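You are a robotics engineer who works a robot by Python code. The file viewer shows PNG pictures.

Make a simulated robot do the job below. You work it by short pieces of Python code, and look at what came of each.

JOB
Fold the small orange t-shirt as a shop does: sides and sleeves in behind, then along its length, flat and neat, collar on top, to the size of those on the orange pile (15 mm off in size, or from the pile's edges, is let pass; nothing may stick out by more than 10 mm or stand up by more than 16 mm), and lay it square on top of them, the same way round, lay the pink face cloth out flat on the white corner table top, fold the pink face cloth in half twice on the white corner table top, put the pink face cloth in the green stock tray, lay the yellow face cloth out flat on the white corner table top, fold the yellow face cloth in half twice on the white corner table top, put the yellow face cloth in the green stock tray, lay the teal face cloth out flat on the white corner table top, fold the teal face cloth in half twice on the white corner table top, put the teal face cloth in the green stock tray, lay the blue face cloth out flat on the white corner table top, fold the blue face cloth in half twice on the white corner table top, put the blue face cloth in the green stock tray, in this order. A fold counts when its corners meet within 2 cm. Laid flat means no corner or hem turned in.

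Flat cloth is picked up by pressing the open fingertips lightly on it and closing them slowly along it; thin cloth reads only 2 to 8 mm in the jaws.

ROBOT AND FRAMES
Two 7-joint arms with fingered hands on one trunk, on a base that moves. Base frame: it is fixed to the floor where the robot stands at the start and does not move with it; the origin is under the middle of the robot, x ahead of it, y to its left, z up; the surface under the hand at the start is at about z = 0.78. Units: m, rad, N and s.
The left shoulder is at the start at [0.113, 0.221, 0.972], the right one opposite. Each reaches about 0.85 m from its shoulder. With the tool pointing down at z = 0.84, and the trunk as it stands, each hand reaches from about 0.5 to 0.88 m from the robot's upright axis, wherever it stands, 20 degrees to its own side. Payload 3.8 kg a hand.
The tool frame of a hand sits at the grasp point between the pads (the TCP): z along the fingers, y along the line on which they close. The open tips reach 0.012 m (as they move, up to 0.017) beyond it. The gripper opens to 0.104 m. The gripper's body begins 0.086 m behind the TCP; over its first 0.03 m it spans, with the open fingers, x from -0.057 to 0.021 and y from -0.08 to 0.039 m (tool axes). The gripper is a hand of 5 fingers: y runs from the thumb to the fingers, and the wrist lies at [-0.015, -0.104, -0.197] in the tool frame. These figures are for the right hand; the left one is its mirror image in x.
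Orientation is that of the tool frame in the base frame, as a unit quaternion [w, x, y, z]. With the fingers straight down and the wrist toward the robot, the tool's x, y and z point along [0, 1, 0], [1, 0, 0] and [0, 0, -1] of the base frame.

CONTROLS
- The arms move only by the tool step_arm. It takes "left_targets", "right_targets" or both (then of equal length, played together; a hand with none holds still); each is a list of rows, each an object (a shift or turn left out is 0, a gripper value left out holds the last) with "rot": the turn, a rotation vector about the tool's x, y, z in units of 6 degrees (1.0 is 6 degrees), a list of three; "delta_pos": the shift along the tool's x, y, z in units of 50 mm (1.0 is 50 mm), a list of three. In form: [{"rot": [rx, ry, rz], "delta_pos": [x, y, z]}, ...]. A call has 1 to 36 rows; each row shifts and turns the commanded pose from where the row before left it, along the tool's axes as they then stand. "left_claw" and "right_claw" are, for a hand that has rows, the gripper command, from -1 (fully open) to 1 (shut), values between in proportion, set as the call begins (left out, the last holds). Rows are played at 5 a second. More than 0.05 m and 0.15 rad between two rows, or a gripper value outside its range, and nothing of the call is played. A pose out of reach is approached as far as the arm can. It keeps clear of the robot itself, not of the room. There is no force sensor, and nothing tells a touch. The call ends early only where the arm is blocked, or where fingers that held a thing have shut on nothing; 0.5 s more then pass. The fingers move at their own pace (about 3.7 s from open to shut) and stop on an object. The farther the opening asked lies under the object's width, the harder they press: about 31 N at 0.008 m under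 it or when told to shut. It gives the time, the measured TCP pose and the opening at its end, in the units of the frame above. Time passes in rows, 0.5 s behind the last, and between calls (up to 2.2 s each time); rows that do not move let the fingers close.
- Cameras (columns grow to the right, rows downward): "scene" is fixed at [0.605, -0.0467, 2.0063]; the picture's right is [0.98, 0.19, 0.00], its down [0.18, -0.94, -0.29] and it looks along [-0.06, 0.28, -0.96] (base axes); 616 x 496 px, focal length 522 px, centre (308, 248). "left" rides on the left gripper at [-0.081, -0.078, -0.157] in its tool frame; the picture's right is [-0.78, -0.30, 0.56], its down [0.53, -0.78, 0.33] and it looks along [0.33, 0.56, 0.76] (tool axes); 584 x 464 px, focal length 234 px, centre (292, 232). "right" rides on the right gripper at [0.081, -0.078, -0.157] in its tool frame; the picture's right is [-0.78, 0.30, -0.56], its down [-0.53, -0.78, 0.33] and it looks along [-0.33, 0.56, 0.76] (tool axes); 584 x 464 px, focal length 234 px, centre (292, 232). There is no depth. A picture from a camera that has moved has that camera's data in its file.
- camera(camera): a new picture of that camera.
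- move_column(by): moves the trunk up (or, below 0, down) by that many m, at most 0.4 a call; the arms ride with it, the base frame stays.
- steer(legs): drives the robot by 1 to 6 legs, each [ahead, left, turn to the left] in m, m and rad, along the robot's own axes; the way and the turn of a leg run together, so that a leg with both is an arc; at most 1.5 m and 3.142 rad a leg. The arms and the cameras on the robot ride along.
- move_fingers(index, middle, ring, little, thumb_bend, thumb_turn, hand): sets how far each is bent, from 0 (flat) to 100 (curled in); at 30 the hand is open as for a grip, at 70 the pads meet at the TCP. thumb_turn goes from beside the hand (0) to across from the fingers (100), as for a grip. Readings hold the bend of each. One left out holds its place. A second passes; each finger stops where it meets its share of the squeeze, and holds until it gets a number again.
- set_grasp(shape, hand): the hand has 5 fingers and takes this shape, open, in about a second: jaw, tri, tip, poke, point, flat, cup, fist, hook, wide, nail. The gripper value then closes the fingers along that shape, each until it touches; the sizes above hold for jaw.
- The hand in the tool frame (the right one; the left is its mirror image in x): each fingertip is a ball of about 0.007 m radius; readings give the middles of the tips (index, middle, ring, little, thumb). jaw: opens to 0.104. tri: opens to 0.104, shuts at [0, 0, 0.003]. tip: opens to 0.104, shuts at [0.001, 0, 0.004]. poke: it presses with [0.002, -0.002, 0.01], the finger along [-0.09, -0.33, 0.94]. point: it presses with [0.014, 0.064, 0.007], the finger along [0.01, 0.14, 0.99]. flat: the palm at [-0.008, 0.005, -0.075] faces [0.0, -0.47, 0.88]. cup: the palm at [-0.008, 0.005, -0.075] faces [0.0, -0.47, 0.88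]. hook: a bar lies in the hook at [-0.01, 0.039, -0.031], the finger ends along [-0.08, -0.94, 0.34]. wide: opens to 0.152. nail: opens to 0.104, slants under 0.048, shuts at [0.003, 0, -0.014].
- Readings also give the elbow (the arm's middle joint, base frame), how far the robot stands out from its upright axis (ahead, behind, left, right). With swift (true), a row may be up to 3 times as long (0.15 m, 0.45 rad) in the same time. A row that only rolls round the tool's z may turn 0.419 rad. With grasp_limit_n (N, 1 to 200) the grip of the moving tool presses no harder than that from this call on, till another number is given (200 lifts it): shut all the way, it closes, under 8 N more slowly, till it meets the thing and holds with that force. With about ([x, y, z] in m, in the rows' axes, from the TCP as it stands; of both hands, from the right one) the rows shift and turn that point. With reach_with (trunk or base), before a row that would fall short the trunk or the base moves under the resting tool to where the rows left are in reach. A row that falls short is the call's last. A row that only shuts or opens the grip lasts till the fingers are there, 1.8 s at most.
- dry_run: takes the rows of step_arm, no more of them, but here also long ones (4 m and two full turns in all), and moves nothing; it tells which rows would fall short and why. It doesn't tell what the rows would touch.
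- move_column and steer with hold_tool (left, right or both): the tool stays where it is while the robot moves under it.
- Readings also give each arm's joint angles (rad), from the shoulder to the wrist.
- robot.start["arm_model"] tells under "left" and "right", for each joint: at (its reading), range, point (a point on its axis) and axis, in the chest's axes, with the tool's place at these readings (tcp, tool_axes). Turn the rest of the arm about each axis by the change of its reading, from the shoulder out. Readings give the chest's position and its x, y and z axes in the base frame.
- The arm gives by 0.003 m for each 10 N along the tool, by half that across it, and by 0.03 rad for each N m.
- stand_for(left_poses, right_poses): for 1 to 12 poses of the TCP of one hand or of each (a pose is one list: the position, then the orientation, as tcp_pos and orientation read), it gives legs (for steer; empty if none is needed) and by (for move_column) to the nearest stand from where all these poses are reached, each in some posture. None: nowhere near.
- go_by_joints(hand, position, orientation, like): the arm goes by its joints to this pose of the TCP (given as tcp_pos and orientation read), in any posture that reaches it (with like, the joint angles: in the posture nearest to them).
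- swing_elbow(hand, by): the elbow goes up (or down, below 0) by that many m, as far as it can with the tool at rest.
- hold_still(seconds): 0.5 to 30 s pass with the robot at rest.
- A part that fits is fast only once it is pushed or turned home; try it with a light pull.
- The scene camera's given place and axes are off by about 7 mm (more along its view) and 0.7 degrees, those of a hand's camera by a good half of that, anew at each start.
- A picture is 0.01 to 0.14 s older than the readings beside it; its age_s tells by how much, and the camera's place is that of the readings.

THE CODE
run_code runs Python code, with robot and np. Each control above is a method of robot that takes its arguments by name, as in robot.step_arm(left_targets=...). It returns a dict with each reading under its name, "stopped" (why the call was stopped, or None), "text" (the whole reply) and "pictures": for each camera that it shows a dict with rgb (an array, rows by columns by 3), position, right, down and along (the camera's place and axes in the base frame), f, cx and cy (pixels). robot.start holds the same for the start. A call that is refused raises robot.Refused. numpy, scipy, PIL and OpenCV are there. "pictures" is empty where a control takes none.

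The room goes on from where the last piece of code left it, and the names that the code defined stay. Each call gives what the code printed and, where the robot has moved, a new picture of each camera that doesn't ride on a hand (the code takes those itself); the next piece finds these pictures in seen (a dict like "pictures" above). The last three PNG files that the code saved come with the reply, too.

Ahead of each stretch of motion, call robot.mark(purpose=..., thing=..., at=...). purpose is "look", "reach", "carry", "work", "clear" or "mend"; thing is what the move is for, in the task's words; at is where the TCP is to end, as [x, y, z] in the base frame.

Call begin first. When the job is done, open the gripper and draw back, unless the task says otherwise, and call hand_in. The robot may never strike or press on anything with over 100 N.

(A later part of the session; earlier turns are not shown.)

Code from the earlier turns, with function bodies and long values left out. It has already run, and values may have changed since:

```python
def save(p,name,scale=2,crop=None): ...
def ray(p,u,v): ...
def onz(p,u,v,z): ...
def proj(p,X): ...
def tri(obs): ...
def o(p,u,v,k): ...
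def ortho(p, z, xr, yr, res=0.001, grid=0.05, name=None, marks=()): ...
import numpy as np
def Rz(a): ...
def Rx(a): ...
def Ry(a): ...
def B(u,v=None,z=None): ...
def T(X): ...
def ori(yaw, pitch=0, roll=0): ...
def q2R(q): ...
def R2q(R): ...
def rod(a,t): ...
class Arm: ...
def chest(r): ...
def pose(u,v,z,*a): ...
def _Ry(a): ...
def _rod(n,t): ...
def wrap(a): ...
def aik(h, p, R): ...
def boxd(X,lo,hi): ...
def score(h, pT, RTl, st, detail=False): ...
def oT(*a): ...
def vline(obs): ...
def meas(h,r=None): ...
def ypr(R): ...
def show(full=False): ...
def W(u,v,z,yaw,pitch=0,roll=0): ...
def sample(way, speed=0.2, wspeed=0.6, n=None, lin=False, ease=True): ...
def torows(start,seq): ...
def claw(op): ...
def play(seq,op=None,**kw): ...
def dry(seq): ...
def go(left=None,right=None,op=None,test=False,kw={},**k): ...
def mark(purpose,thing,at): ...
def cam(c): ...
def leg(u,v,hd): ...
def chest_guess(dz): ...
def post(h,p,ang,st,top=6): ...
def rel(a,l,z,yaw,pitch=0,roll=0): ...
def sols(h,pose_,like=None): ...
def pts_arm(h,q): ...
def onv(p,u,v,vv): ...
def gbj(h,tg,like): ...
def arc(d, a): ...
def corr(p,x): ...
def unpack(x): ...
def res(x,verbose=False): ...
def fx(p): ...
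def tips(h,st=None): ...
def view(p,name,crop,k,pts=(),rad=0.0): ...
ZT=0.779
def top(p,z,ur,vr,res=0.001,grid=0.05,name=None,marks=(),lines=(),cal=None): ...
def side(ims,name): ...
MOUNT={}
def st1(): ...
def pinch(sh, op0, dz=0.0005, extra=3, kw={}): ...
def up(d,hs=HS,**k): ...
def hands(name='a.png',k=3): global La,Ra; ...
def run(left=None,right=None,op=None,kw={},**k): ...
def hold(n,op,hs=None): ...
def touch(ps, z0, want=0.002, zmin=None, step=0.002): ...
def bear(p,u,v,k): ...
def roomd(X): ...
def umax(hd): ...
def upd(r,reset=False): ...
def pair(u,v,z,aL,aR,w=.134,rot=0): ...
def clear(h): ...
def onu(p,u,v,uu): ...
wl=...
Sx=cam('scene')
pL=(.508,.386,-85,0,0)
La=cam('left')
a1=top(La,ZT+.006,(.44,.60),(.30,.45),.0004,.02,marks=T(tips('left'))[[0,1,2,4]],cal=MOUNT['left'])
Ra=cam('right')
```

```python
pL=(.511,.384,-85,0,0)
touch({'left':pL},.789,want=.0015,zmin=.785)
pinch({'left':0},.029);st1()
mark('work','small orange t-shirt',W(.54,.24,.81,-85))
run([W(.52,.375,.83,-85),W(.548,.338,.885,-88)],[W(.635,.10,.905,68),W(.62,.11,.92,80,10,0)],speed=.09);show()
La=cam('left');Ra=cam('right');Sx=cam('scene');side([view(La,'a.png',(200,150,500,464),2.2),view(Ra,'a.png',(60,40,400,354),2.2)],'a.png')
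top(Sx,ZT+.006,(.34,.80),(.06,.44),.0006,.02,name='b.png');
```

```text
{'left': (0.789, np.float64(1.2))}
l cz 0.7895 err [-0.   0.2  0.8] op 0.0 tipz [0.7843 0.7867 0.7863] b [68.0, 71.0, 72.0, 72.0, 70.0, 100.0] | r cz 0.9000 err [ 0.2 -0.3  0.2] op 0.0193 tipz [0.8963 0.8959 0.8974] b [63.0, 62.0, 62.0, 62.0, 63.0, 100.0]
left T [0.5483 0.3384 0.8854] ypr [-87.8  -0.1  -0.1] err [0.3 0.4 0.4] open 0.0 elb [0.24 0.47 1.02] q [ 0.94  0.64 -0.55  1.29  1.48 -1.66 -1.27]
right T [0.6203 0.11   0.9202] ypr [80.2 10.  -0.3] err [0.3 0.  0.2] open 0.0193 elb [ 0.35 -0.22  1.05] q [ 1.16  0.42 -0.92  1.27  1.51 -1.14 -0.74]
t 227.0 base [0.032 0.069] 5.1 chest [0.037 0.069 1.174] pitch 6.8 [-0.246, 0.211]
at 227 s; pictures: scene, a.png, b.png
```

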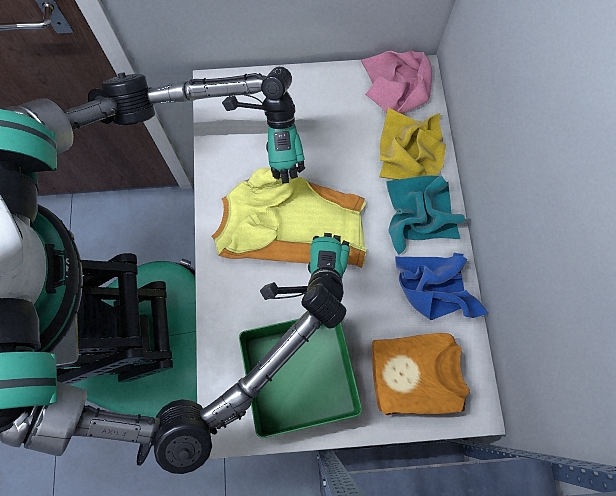

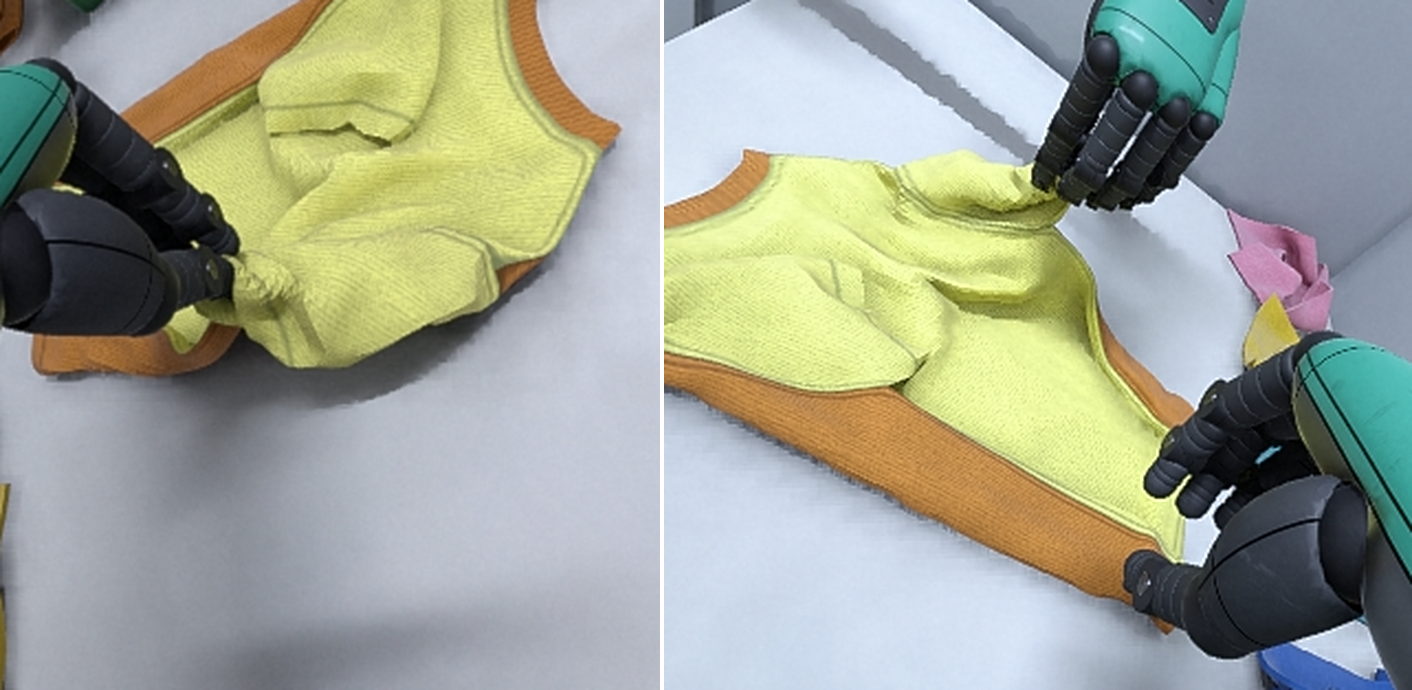

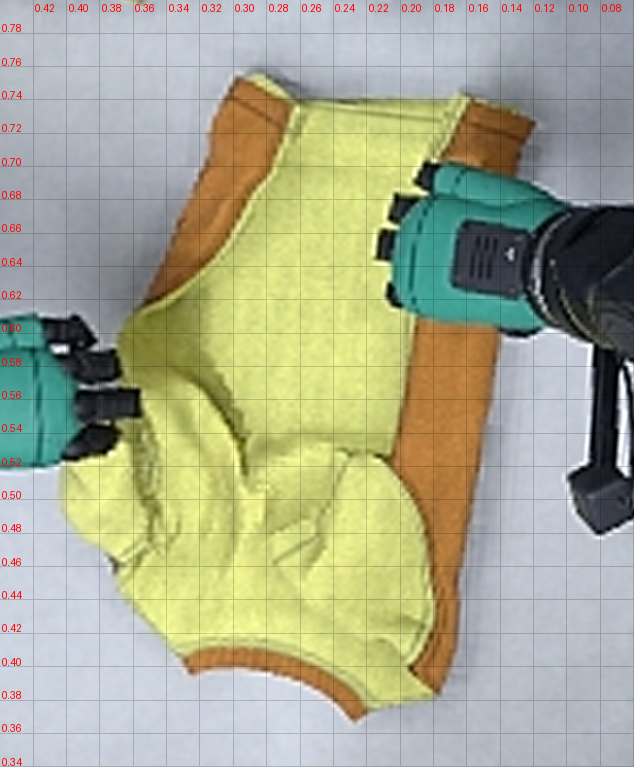

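```python
mark('mend','small orange t-shirt',W(.585,.43,.803,-88))
run([W(.555,.40,.87,-90),W(.562,.435,.845,-92),W(.588,.432,.803,-95)],speed=.08)
hold(4,{'left':.03})
run([W(.588,.432,.83,-95),W(.52,.46,.865,-90)],speed=.12,op={'left':.032});show()
La=cam('left');Ra=cam('right');Sx=cam('scene');view(La,'a.png',(200,100,584,464),2)
side([top(p,ZT+.004,(.34,.80),(.10,.52),.0007,.02) for p in(Sx,Ra)],'b.png')
```

```text
Traceback (most recent call last):
  File "code90", line 3, in <module>
    run([W(.555,.40,.87,-90),W(.562,.435,.845,-92),W(.588,.432,.803,-95)],speed=.08)
    ~~~^^^^^^^^^^^^^^^^^^^^^^^^^^^^^^^^^^^^^^^^^^^^^^^^^^^^^^^^^^^^^^^^^^^^^^^^^^^^^
  File "code29", line 6, in run
    if 'every row is in reach' not in t: raise Exception('DRY %d: '%N+t.split('fingertips')[0])
                                         ^^^^^^^^^^^^^^^^^^^^^^^^^^^^^^^^^^^^^^^^^^^^^^^^^^^^^^
Exception: DRY 12: left hand would fall short: row 12 (row 12: the arm is stretched; short by 0.008 m and 0.0 rad; the last pose is in reach with the trunk moved by -0.1 m; with reach_with the robot looks for a place from which the rows are in reach)
left
at 227 s; pictures: scene
```

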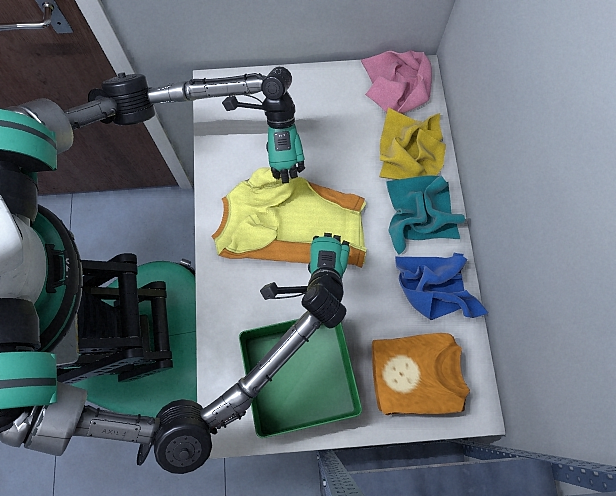

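```python
run([W(.555,.40,.87,-90,0,6),W(.562,.435,.845,-94,0,12),W(.585,.432,.803,-98,0,18)],speed=.08)
hold(4,{'left':.03})
run([W(.585,.432,.83,-98,0,16),W(.52,.46,.865,-90,0,3)],speed=.12,op={'left':.032});show()
La=cam('left');Ra=cam('right');Sx=cam('scene');view(La,'a.png',(200,100,584,464),2)
side([top(p,ZT+.004,(.34,.80),(.10,.52),.0007,.02) for p in(Sx,Ra)],'b.png')
```

```text
left T [0.5191 0.4604 0.8645] ypr [-89.9  -0.3   2.9] err [-0.9  0.4 -0.5] open 0.0331 elb [0.2  0.51 1.03] q [ 0.87  0.82 -0.48  1.17  1.57 -1.7  -1.59]
right T [0.6203 0.11   0.92  ] ypr [80.1 10.  -0.1] err [ 0.3  0.  -0. ] open 0.0193 elb [ 0.35 -0.22  1.05] q [ 1.16  0.42 -0.92  1.27  1.51 -1.14 -0.74]
t 236.1 base [0.032 0.069] 5.1 chest [0.037 0.069 1.173] pitch 6.8 [-0.246, 0.211]
at 236 s; pictures: scene, a.png, b.png
```

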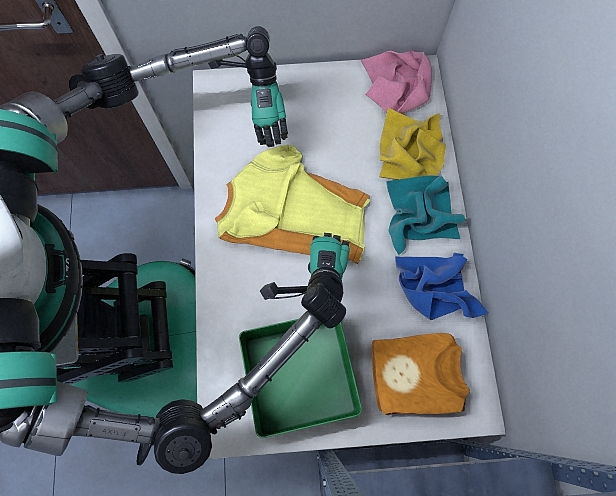

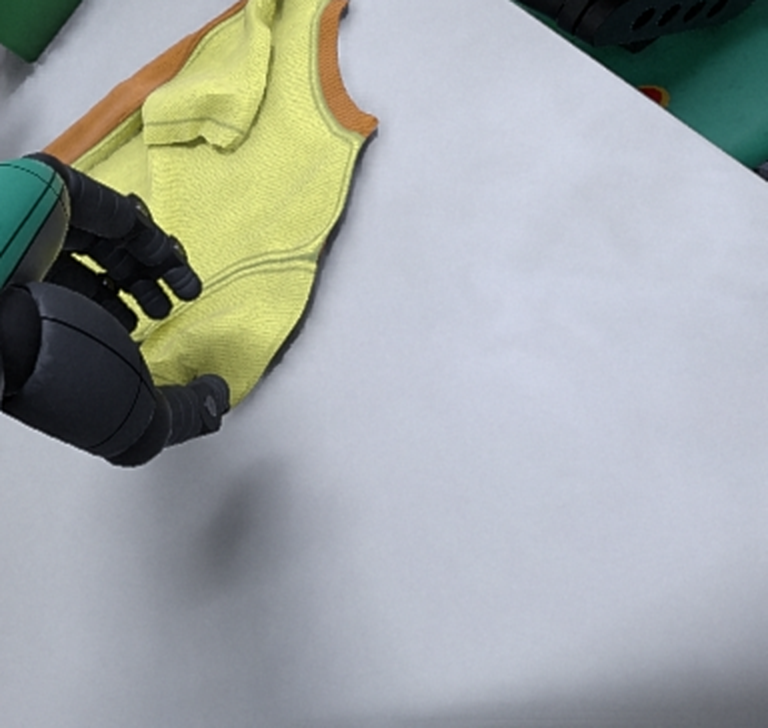

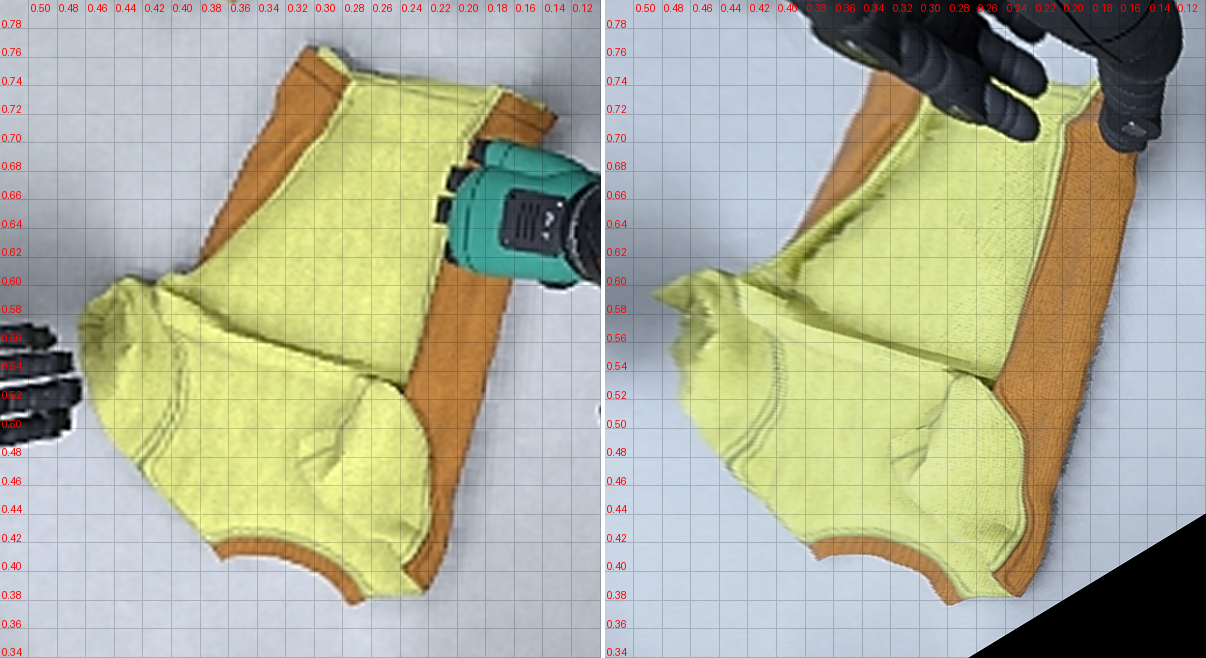

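```python
c=B(.55,.44,.79)
ims=[]
for p,w,k in((Sx,32,9),(Ra,40,7.2),(La,60,4.8)):
    u,v=proj(fx(p),c);ims.append(view(p,'a.png',(int(u-w),int(v-w),int(u+w),int(v+w)),k))
side(ims,'a.png')
```

```text
at 236 s; pictures: a.png
```

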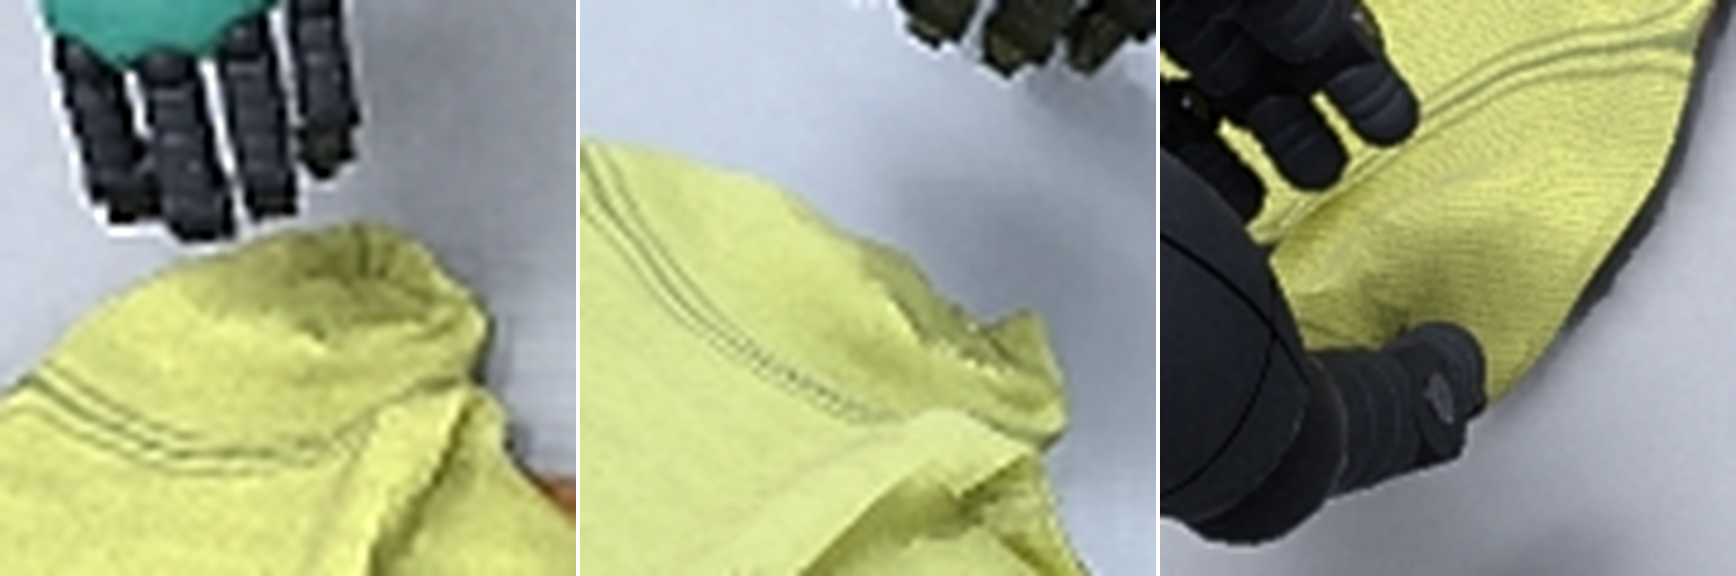

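```python
def SF(o_,ang):
    a=np.radians(ang);e1=np.array([np.cos(a),np.sin(a)]);e2=np.array([-np.sin(a),np.cos(a)]);return lambda al,la:np.array(o_)+al*e1+la*e2
sf=SF((.393,.322),-16)
g=sf(.118,.152);print(g)
mark('reach','small orange t-shirt',W(g[0],g[1],.79,-98))
pL=(g[0],g[1],-98,0,6)
run([W(g[0],g[1],.82,*pL[2:])],speed=.1,op={'left':.028})
La=cam('left');a1=top(La,ZT+.008,(.46,.62),(.36,.50),.0004,.02,marks=T(tips('left'))[[0,1,2,4]],cal=MOUNT['left'])
touch({'left':pL},.789,want=.0015,zmin=.785)
pinch({'left':1},.028,kw=dict(grasp_limit_n=15));st1()
mark('work','small orange t-shirt',W(*sf(.118,.013),.806,-100))
run([W(*sf(.118,.115),.815,-100,0,4),W(*sf(.118,.074),.852,-102,0,2)],speed=.08)
La=cam('left');Ra=cam('right');Sx=cam('scene');side([a1,view(La,'a.png',(200,150,500,464),2),view(Ra,'a.png',(60,20,360,300),2.2)],'a.png')
top(Sx,ZT+.006,(.34,.80),(.1,.48),.0006,.02,name='b.png');
```

```text
[0.54832576 0.43558657]
{'left': (0.789, np.float64(1.2))}
l cz 0.7895 err [-0.5  0.4  1. ] op 0.0 tipz [0.7855 0.786  0.7861] b [68.0, 70.0, 72.0, 72.0, 70.0, 100.0] | r cz 0.9200 err [ 0.  -0.1  0.3] op 0.0193 tipz [0.9194 0.919  0.9144] b [63.0, 62.0, 62.0, 62.0, 63.0, 100.0]
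at 243 s; pictures: scene, a.png, b.png
```

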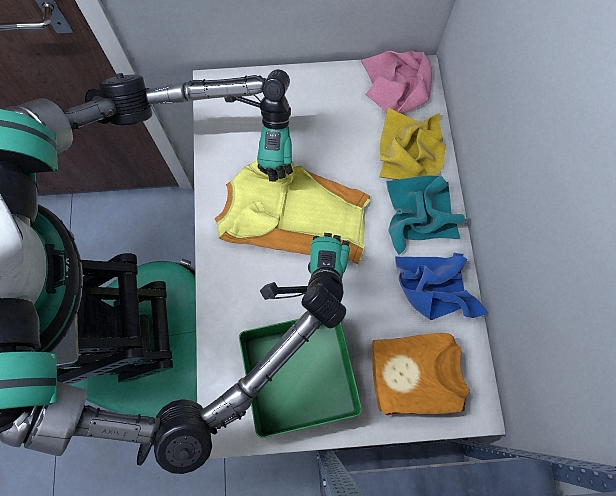

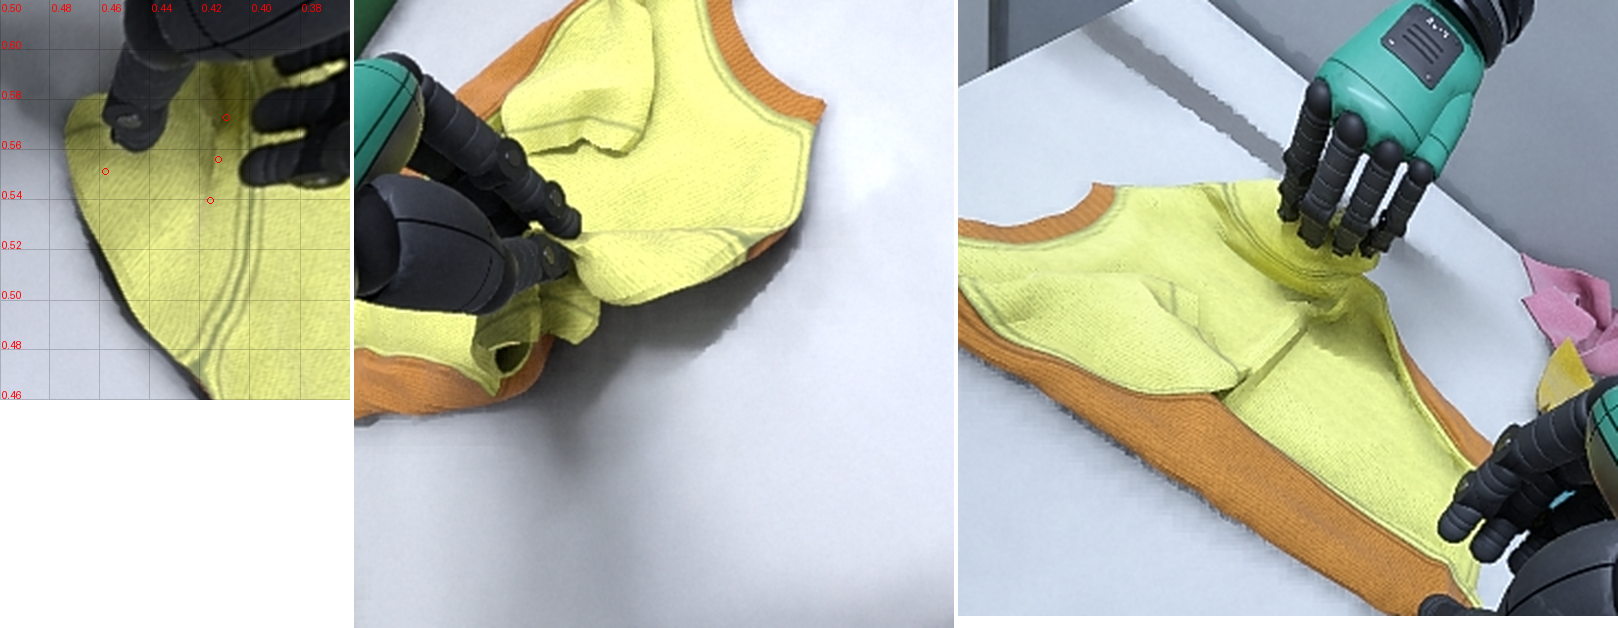

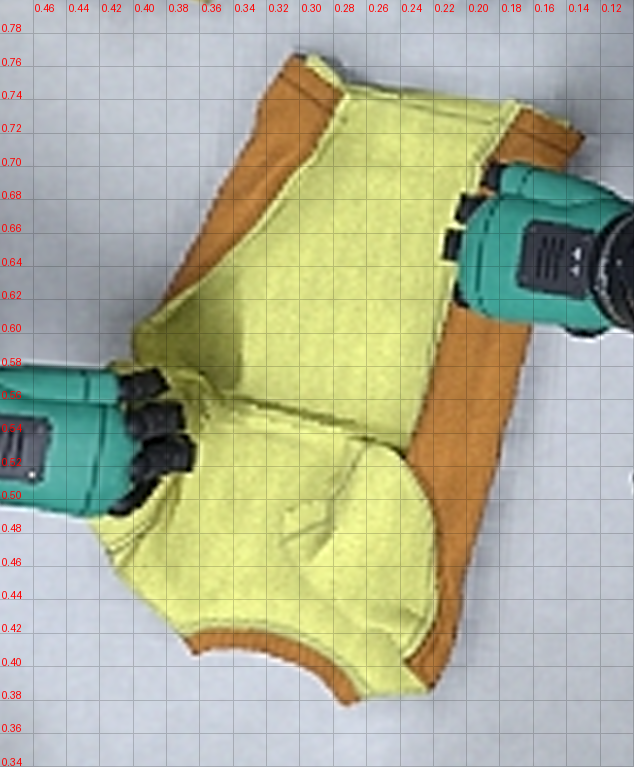

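```python
import inspect
Sc=cam('scene');La=cam('left');Ra=cam('right')
top(Sc,0.785,(0.3,1.02),(-0.3,0.73),res=0.001,name='a.png')
side([view(La,'b.png',(0,0,584,464),1.6),view(Ra,'b.png',(0,0,584,464),1.6)],'b.png')
st1()
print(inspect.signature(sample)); 
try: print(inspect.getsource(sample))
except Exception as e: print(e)
```

```text
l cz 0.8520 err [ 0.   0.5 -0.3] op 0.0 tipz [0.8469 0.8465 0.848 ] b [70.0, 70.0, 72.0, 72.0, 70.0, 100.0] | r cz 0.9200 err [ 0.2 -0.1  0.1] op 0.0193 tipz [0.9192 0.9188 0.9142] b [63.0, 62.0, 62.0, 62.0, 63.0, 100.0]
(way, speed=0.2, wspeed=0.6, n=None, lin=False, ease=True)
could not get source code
at 243 s; pictures: a.png, b.png
```

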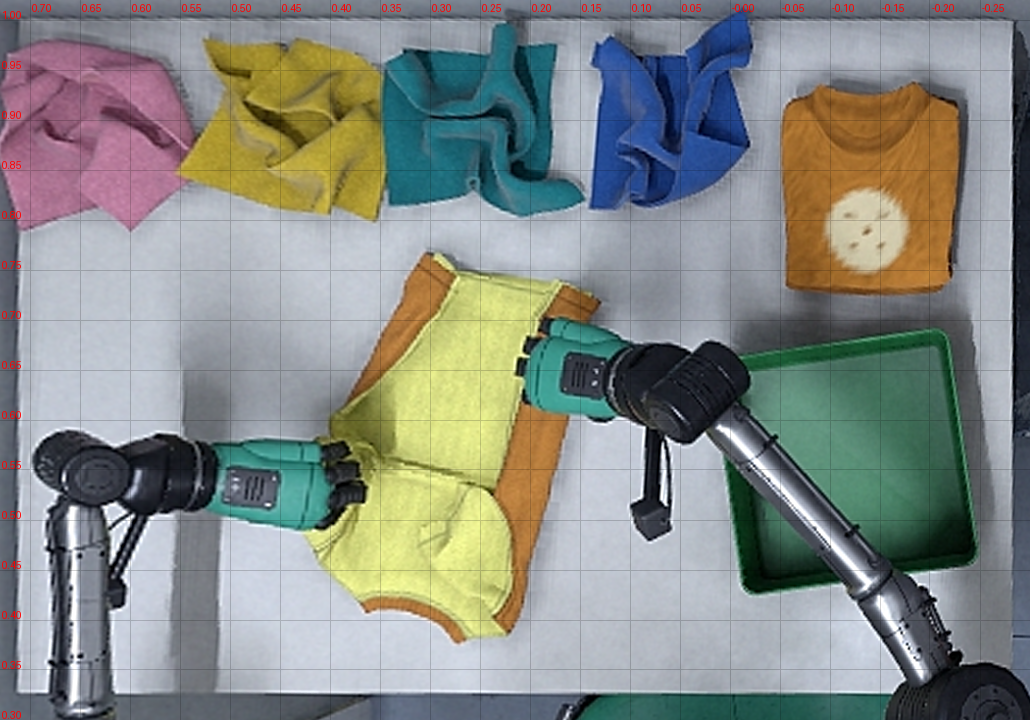

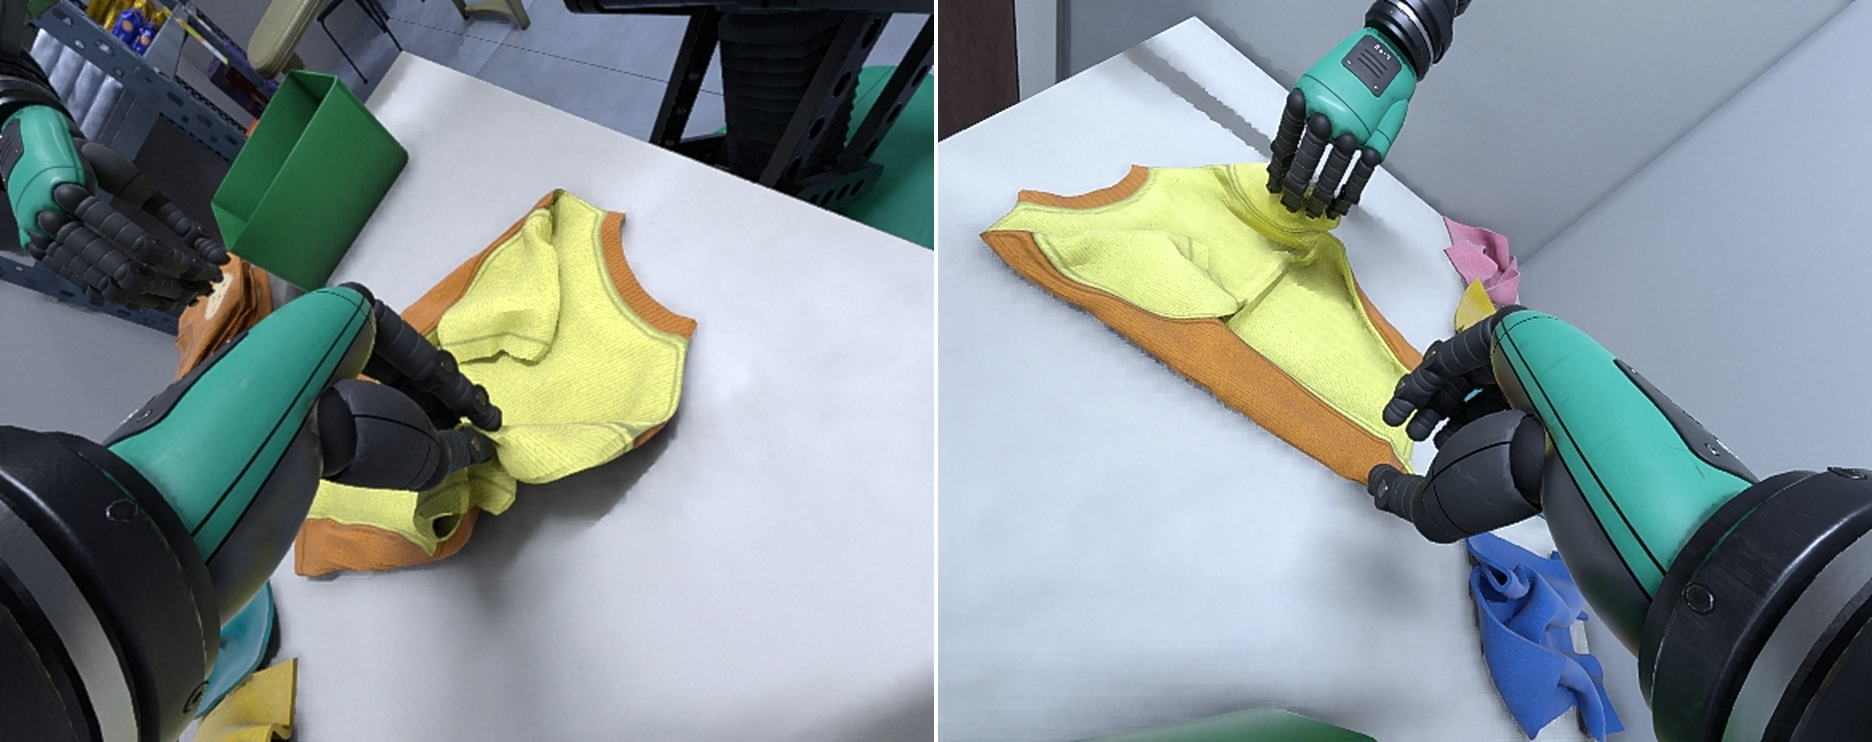

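```python
e=sf(0.122,0.013)
mark('work','orange t-shirt: fold the left side and sleeve in',W(e[0],e[1],0.806,-102,0,2))
m=sf(0.120,0.035)
run(left=[W(m[0],m[1],0.843,-102,0,2)],speed=0.06)
Sc=cam('scene');La=cam('left');Ra=cam('right')
top(Sc,0.785,(0.33,0.8),(0.05,0.55),res=0.0006,name='a.png')
side([view(La,'b.png',(150,80,500,400),2.6),view(Ra,'b.png',(0,40,350,360),2.6)],'b.png')
```

```text
at 244 s; pictures: scene, a.png, b.png
```

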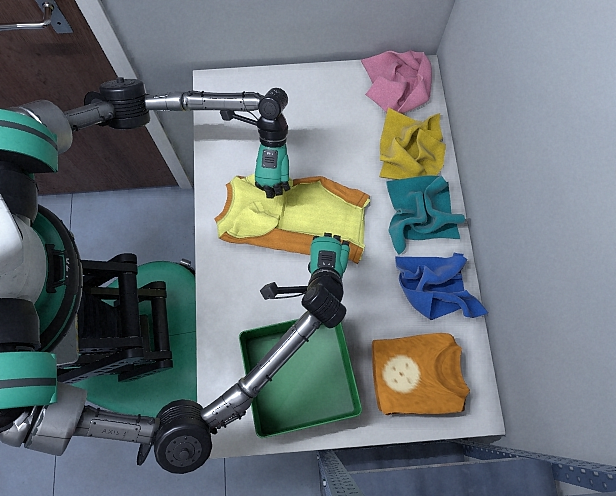

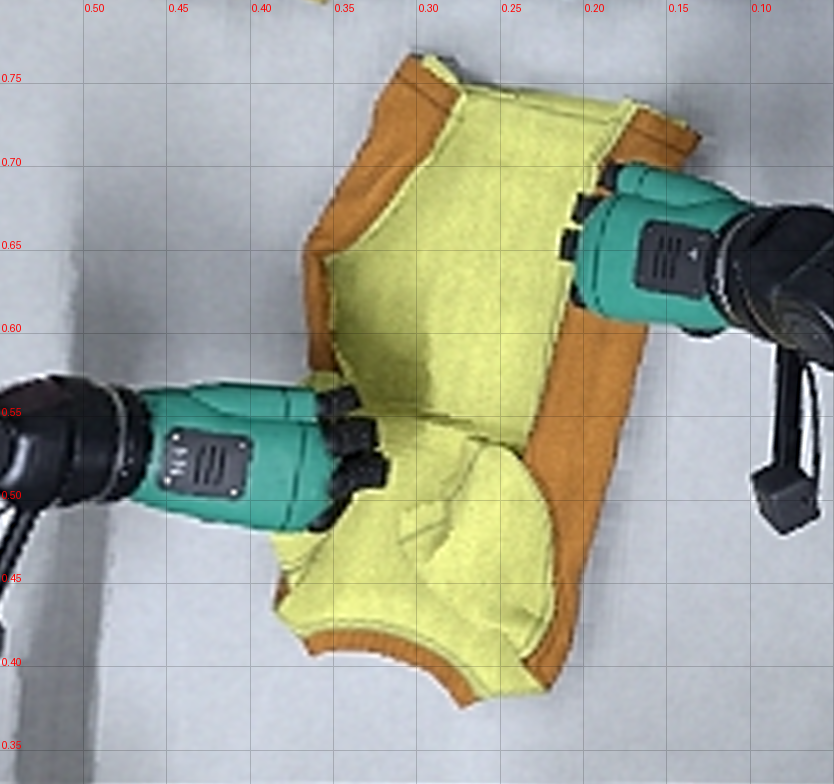

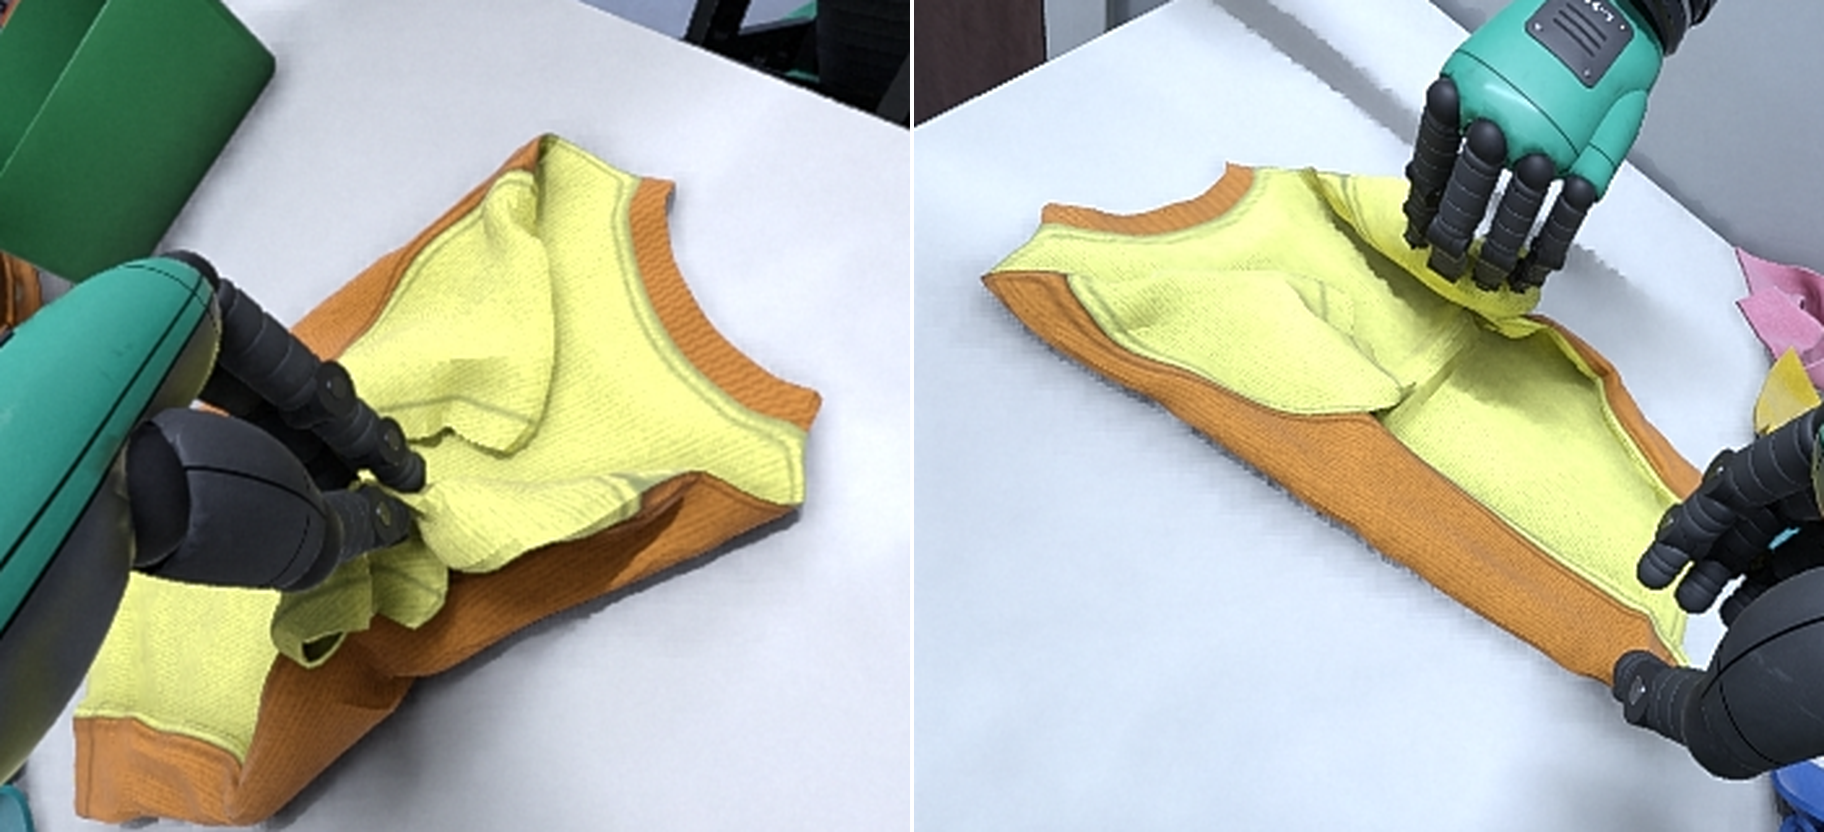

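```python
m=sf(0.123,0.008);e=sf(0.124,-0.008)
run(left=[W(m[0],m[1],0.830,-102,0,2),W(e[0],e[1],0.815,-102,0,2)],speed=0.06)
Sc=cam('scene');La=cam('left');Ra=cam('right')
ln=lambda la:[sf(-0.01,la),sf(0.4,la)]
top(Sc,0.785,(0.33,0.8),(0.05,0.55),res=0.0006,name='a.png',lines=[ln(0.074),ln(-0.096)])
side([view(La,'b.png',(150,80,500,400),2.6),view(Ra,'b.png',(0,40,350,360),2.6)],'b.png')
```

```text
at 246 s; pictures: scene, a.png, b.png
```

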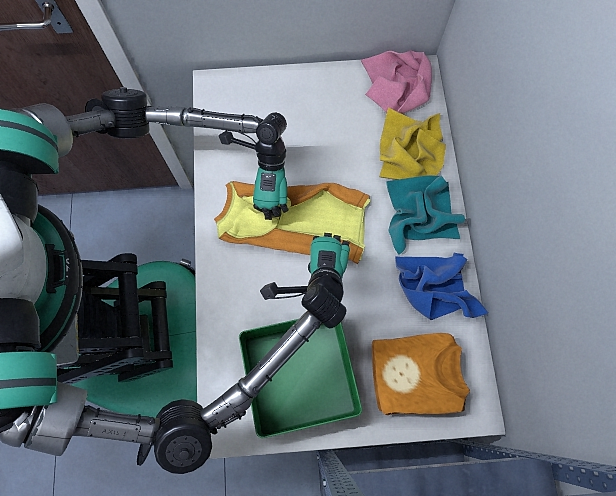

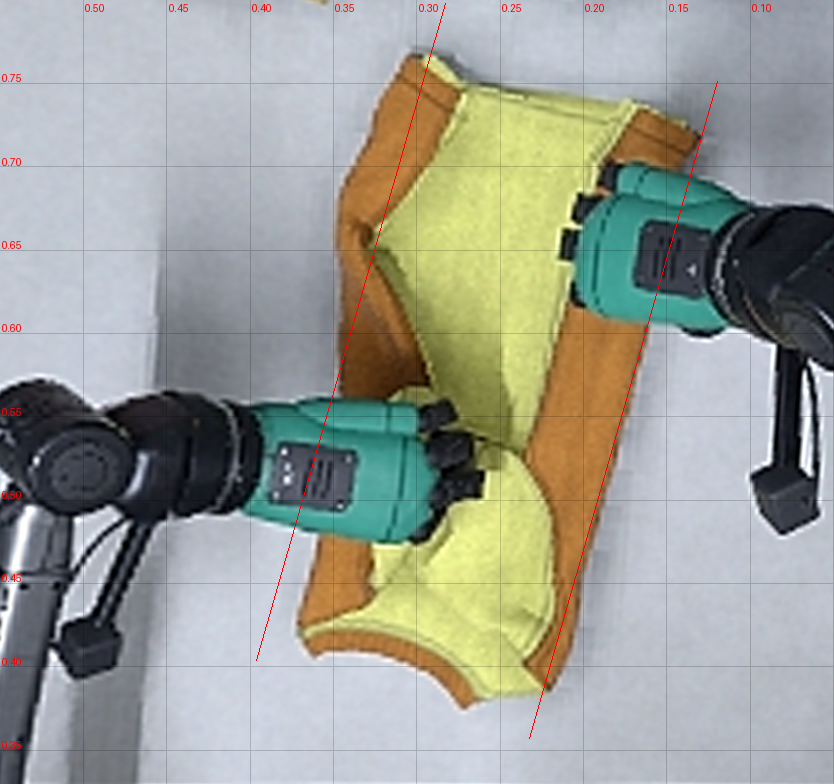

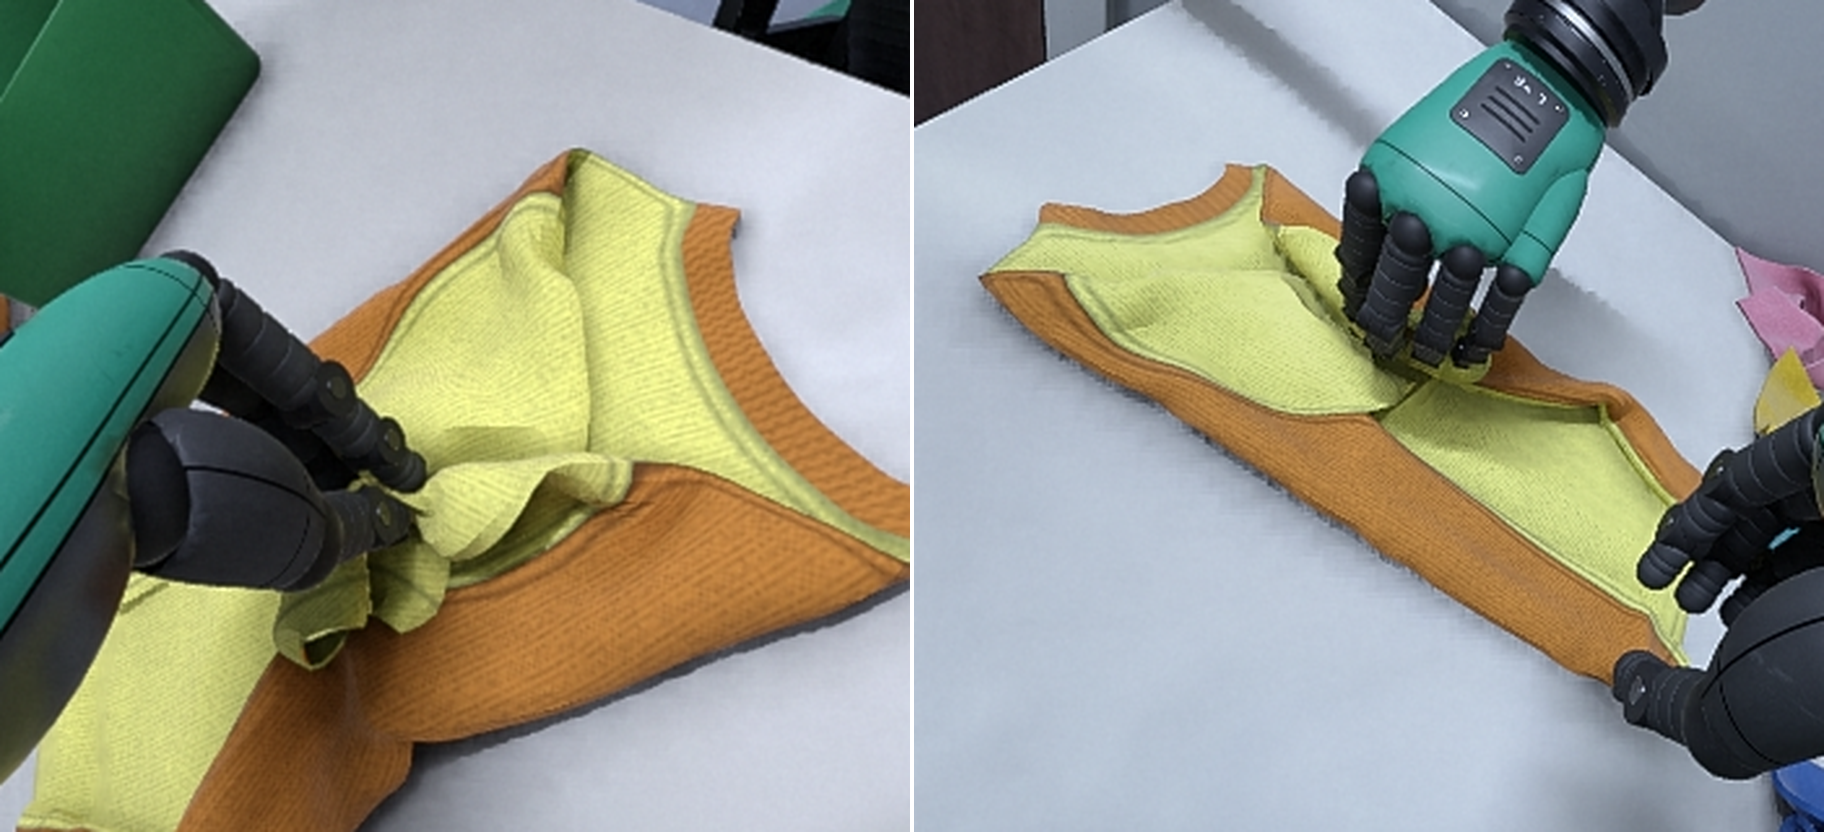

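```python
def spx(p,u,v,z):
    return proj(fx(p),B([u,v,z]))
import inspect
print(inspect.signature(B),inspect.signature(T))
def sfi(X,o=(.393,.322),ang=-16):
    a=np.radians(ang);d=np.array(X[:2])-o;return np.array([d@[np.cos(a),np.sin(a)],d@[-np.sin(a),np.cos(a)]]).round(3)
try: k=spx(Sc,0.657,0.328,0.785)
except TypeError:
    def spx(p,u,v,z): return proj(fx(p),B(u,v,z))
    k=spx(Sc,0.657,0.328,0.785)
X,e=tri([(fx(Sc),*k),(fx(Ra),265.8,195.8)]);print(T(X),e,sfi(T(X)))
side([view(Ra,'b.png',(170,140,340,290),5),view(La,'b.png',(100,250,330,464),3.5)],'b.png')
view(Sc,'a.png',(210,160,390,280),7)
```

```text
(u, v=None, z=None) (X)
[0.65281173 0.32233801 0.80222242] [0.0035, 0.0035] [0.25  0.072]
at 246 s; pictures: b.png, a.png
```

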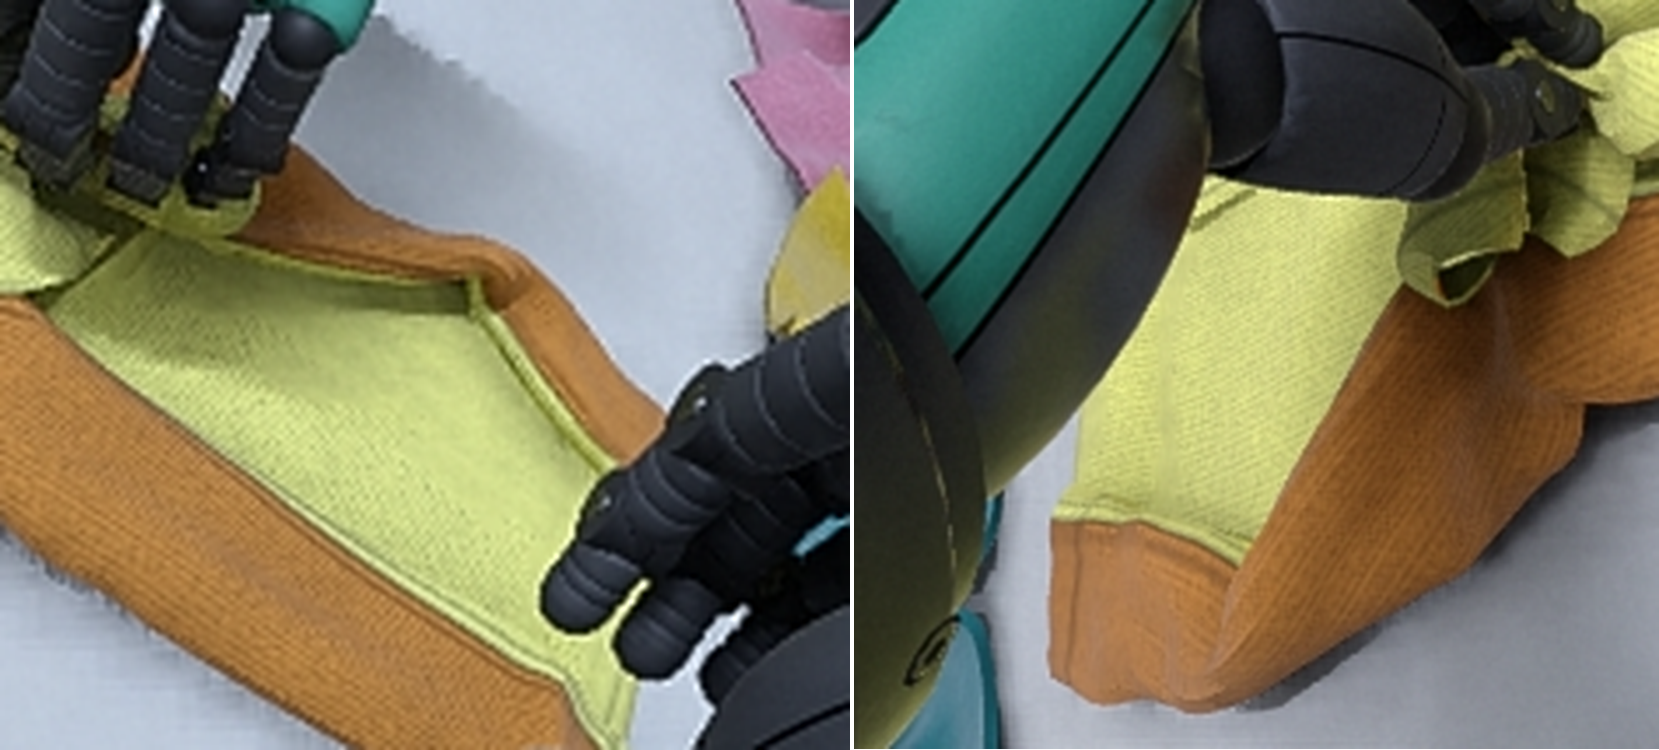

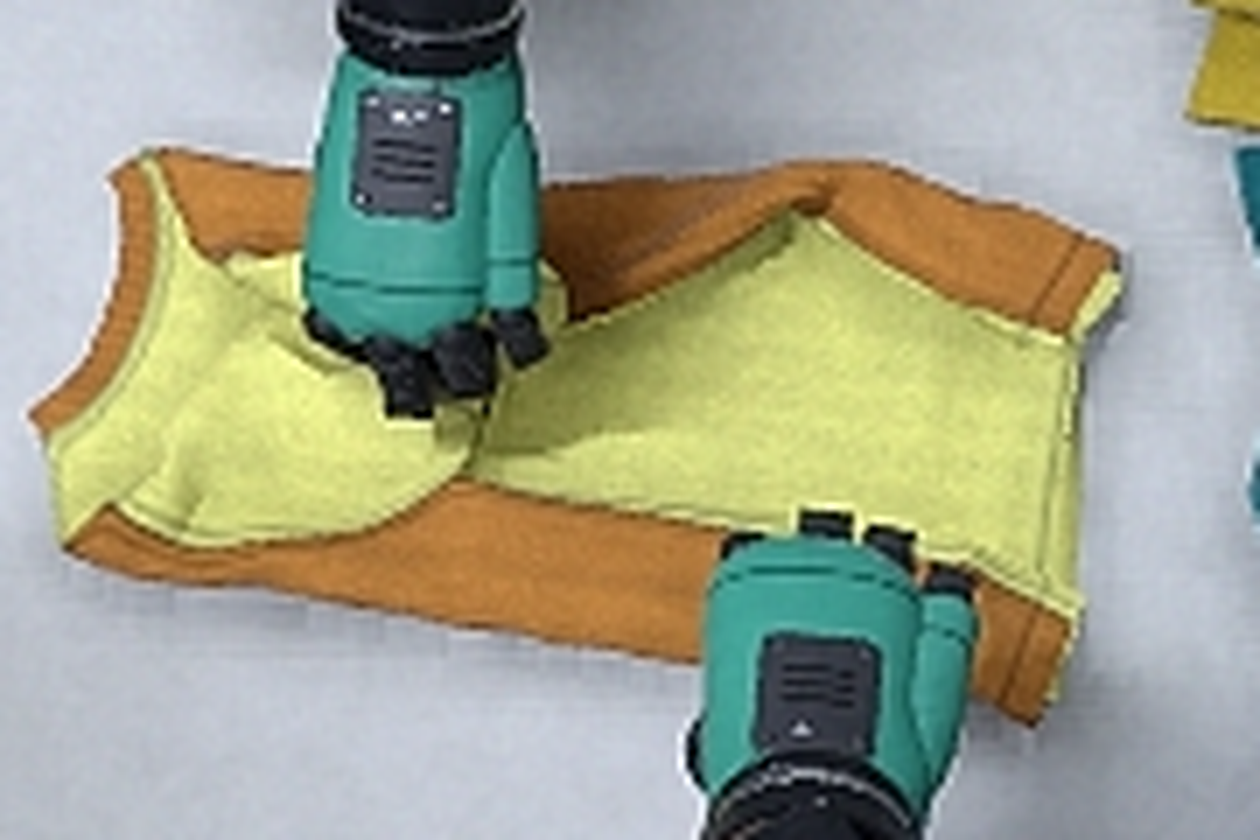

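```python
e=sf(0.098,-0.004)
run(left=[W(e[0],e[1],0.820,-102,0,2)],speed=0.04)
Sc=cam('scene');La=cam('left');Ra=cam('right')
top(Sc,0.785,(0.33,0.8),(0.05,0.55),res=0.0006,name='a.png',lines=[ln(0.074),ln(-0.096)])
side([view(La,'b.png',(150,120,500,440),2.6),view(Ra,'b.png',(0,40,350,360),2.6)],'b.png')
```

```text
at 247 s; pictures: scene, a.png, b.png
```

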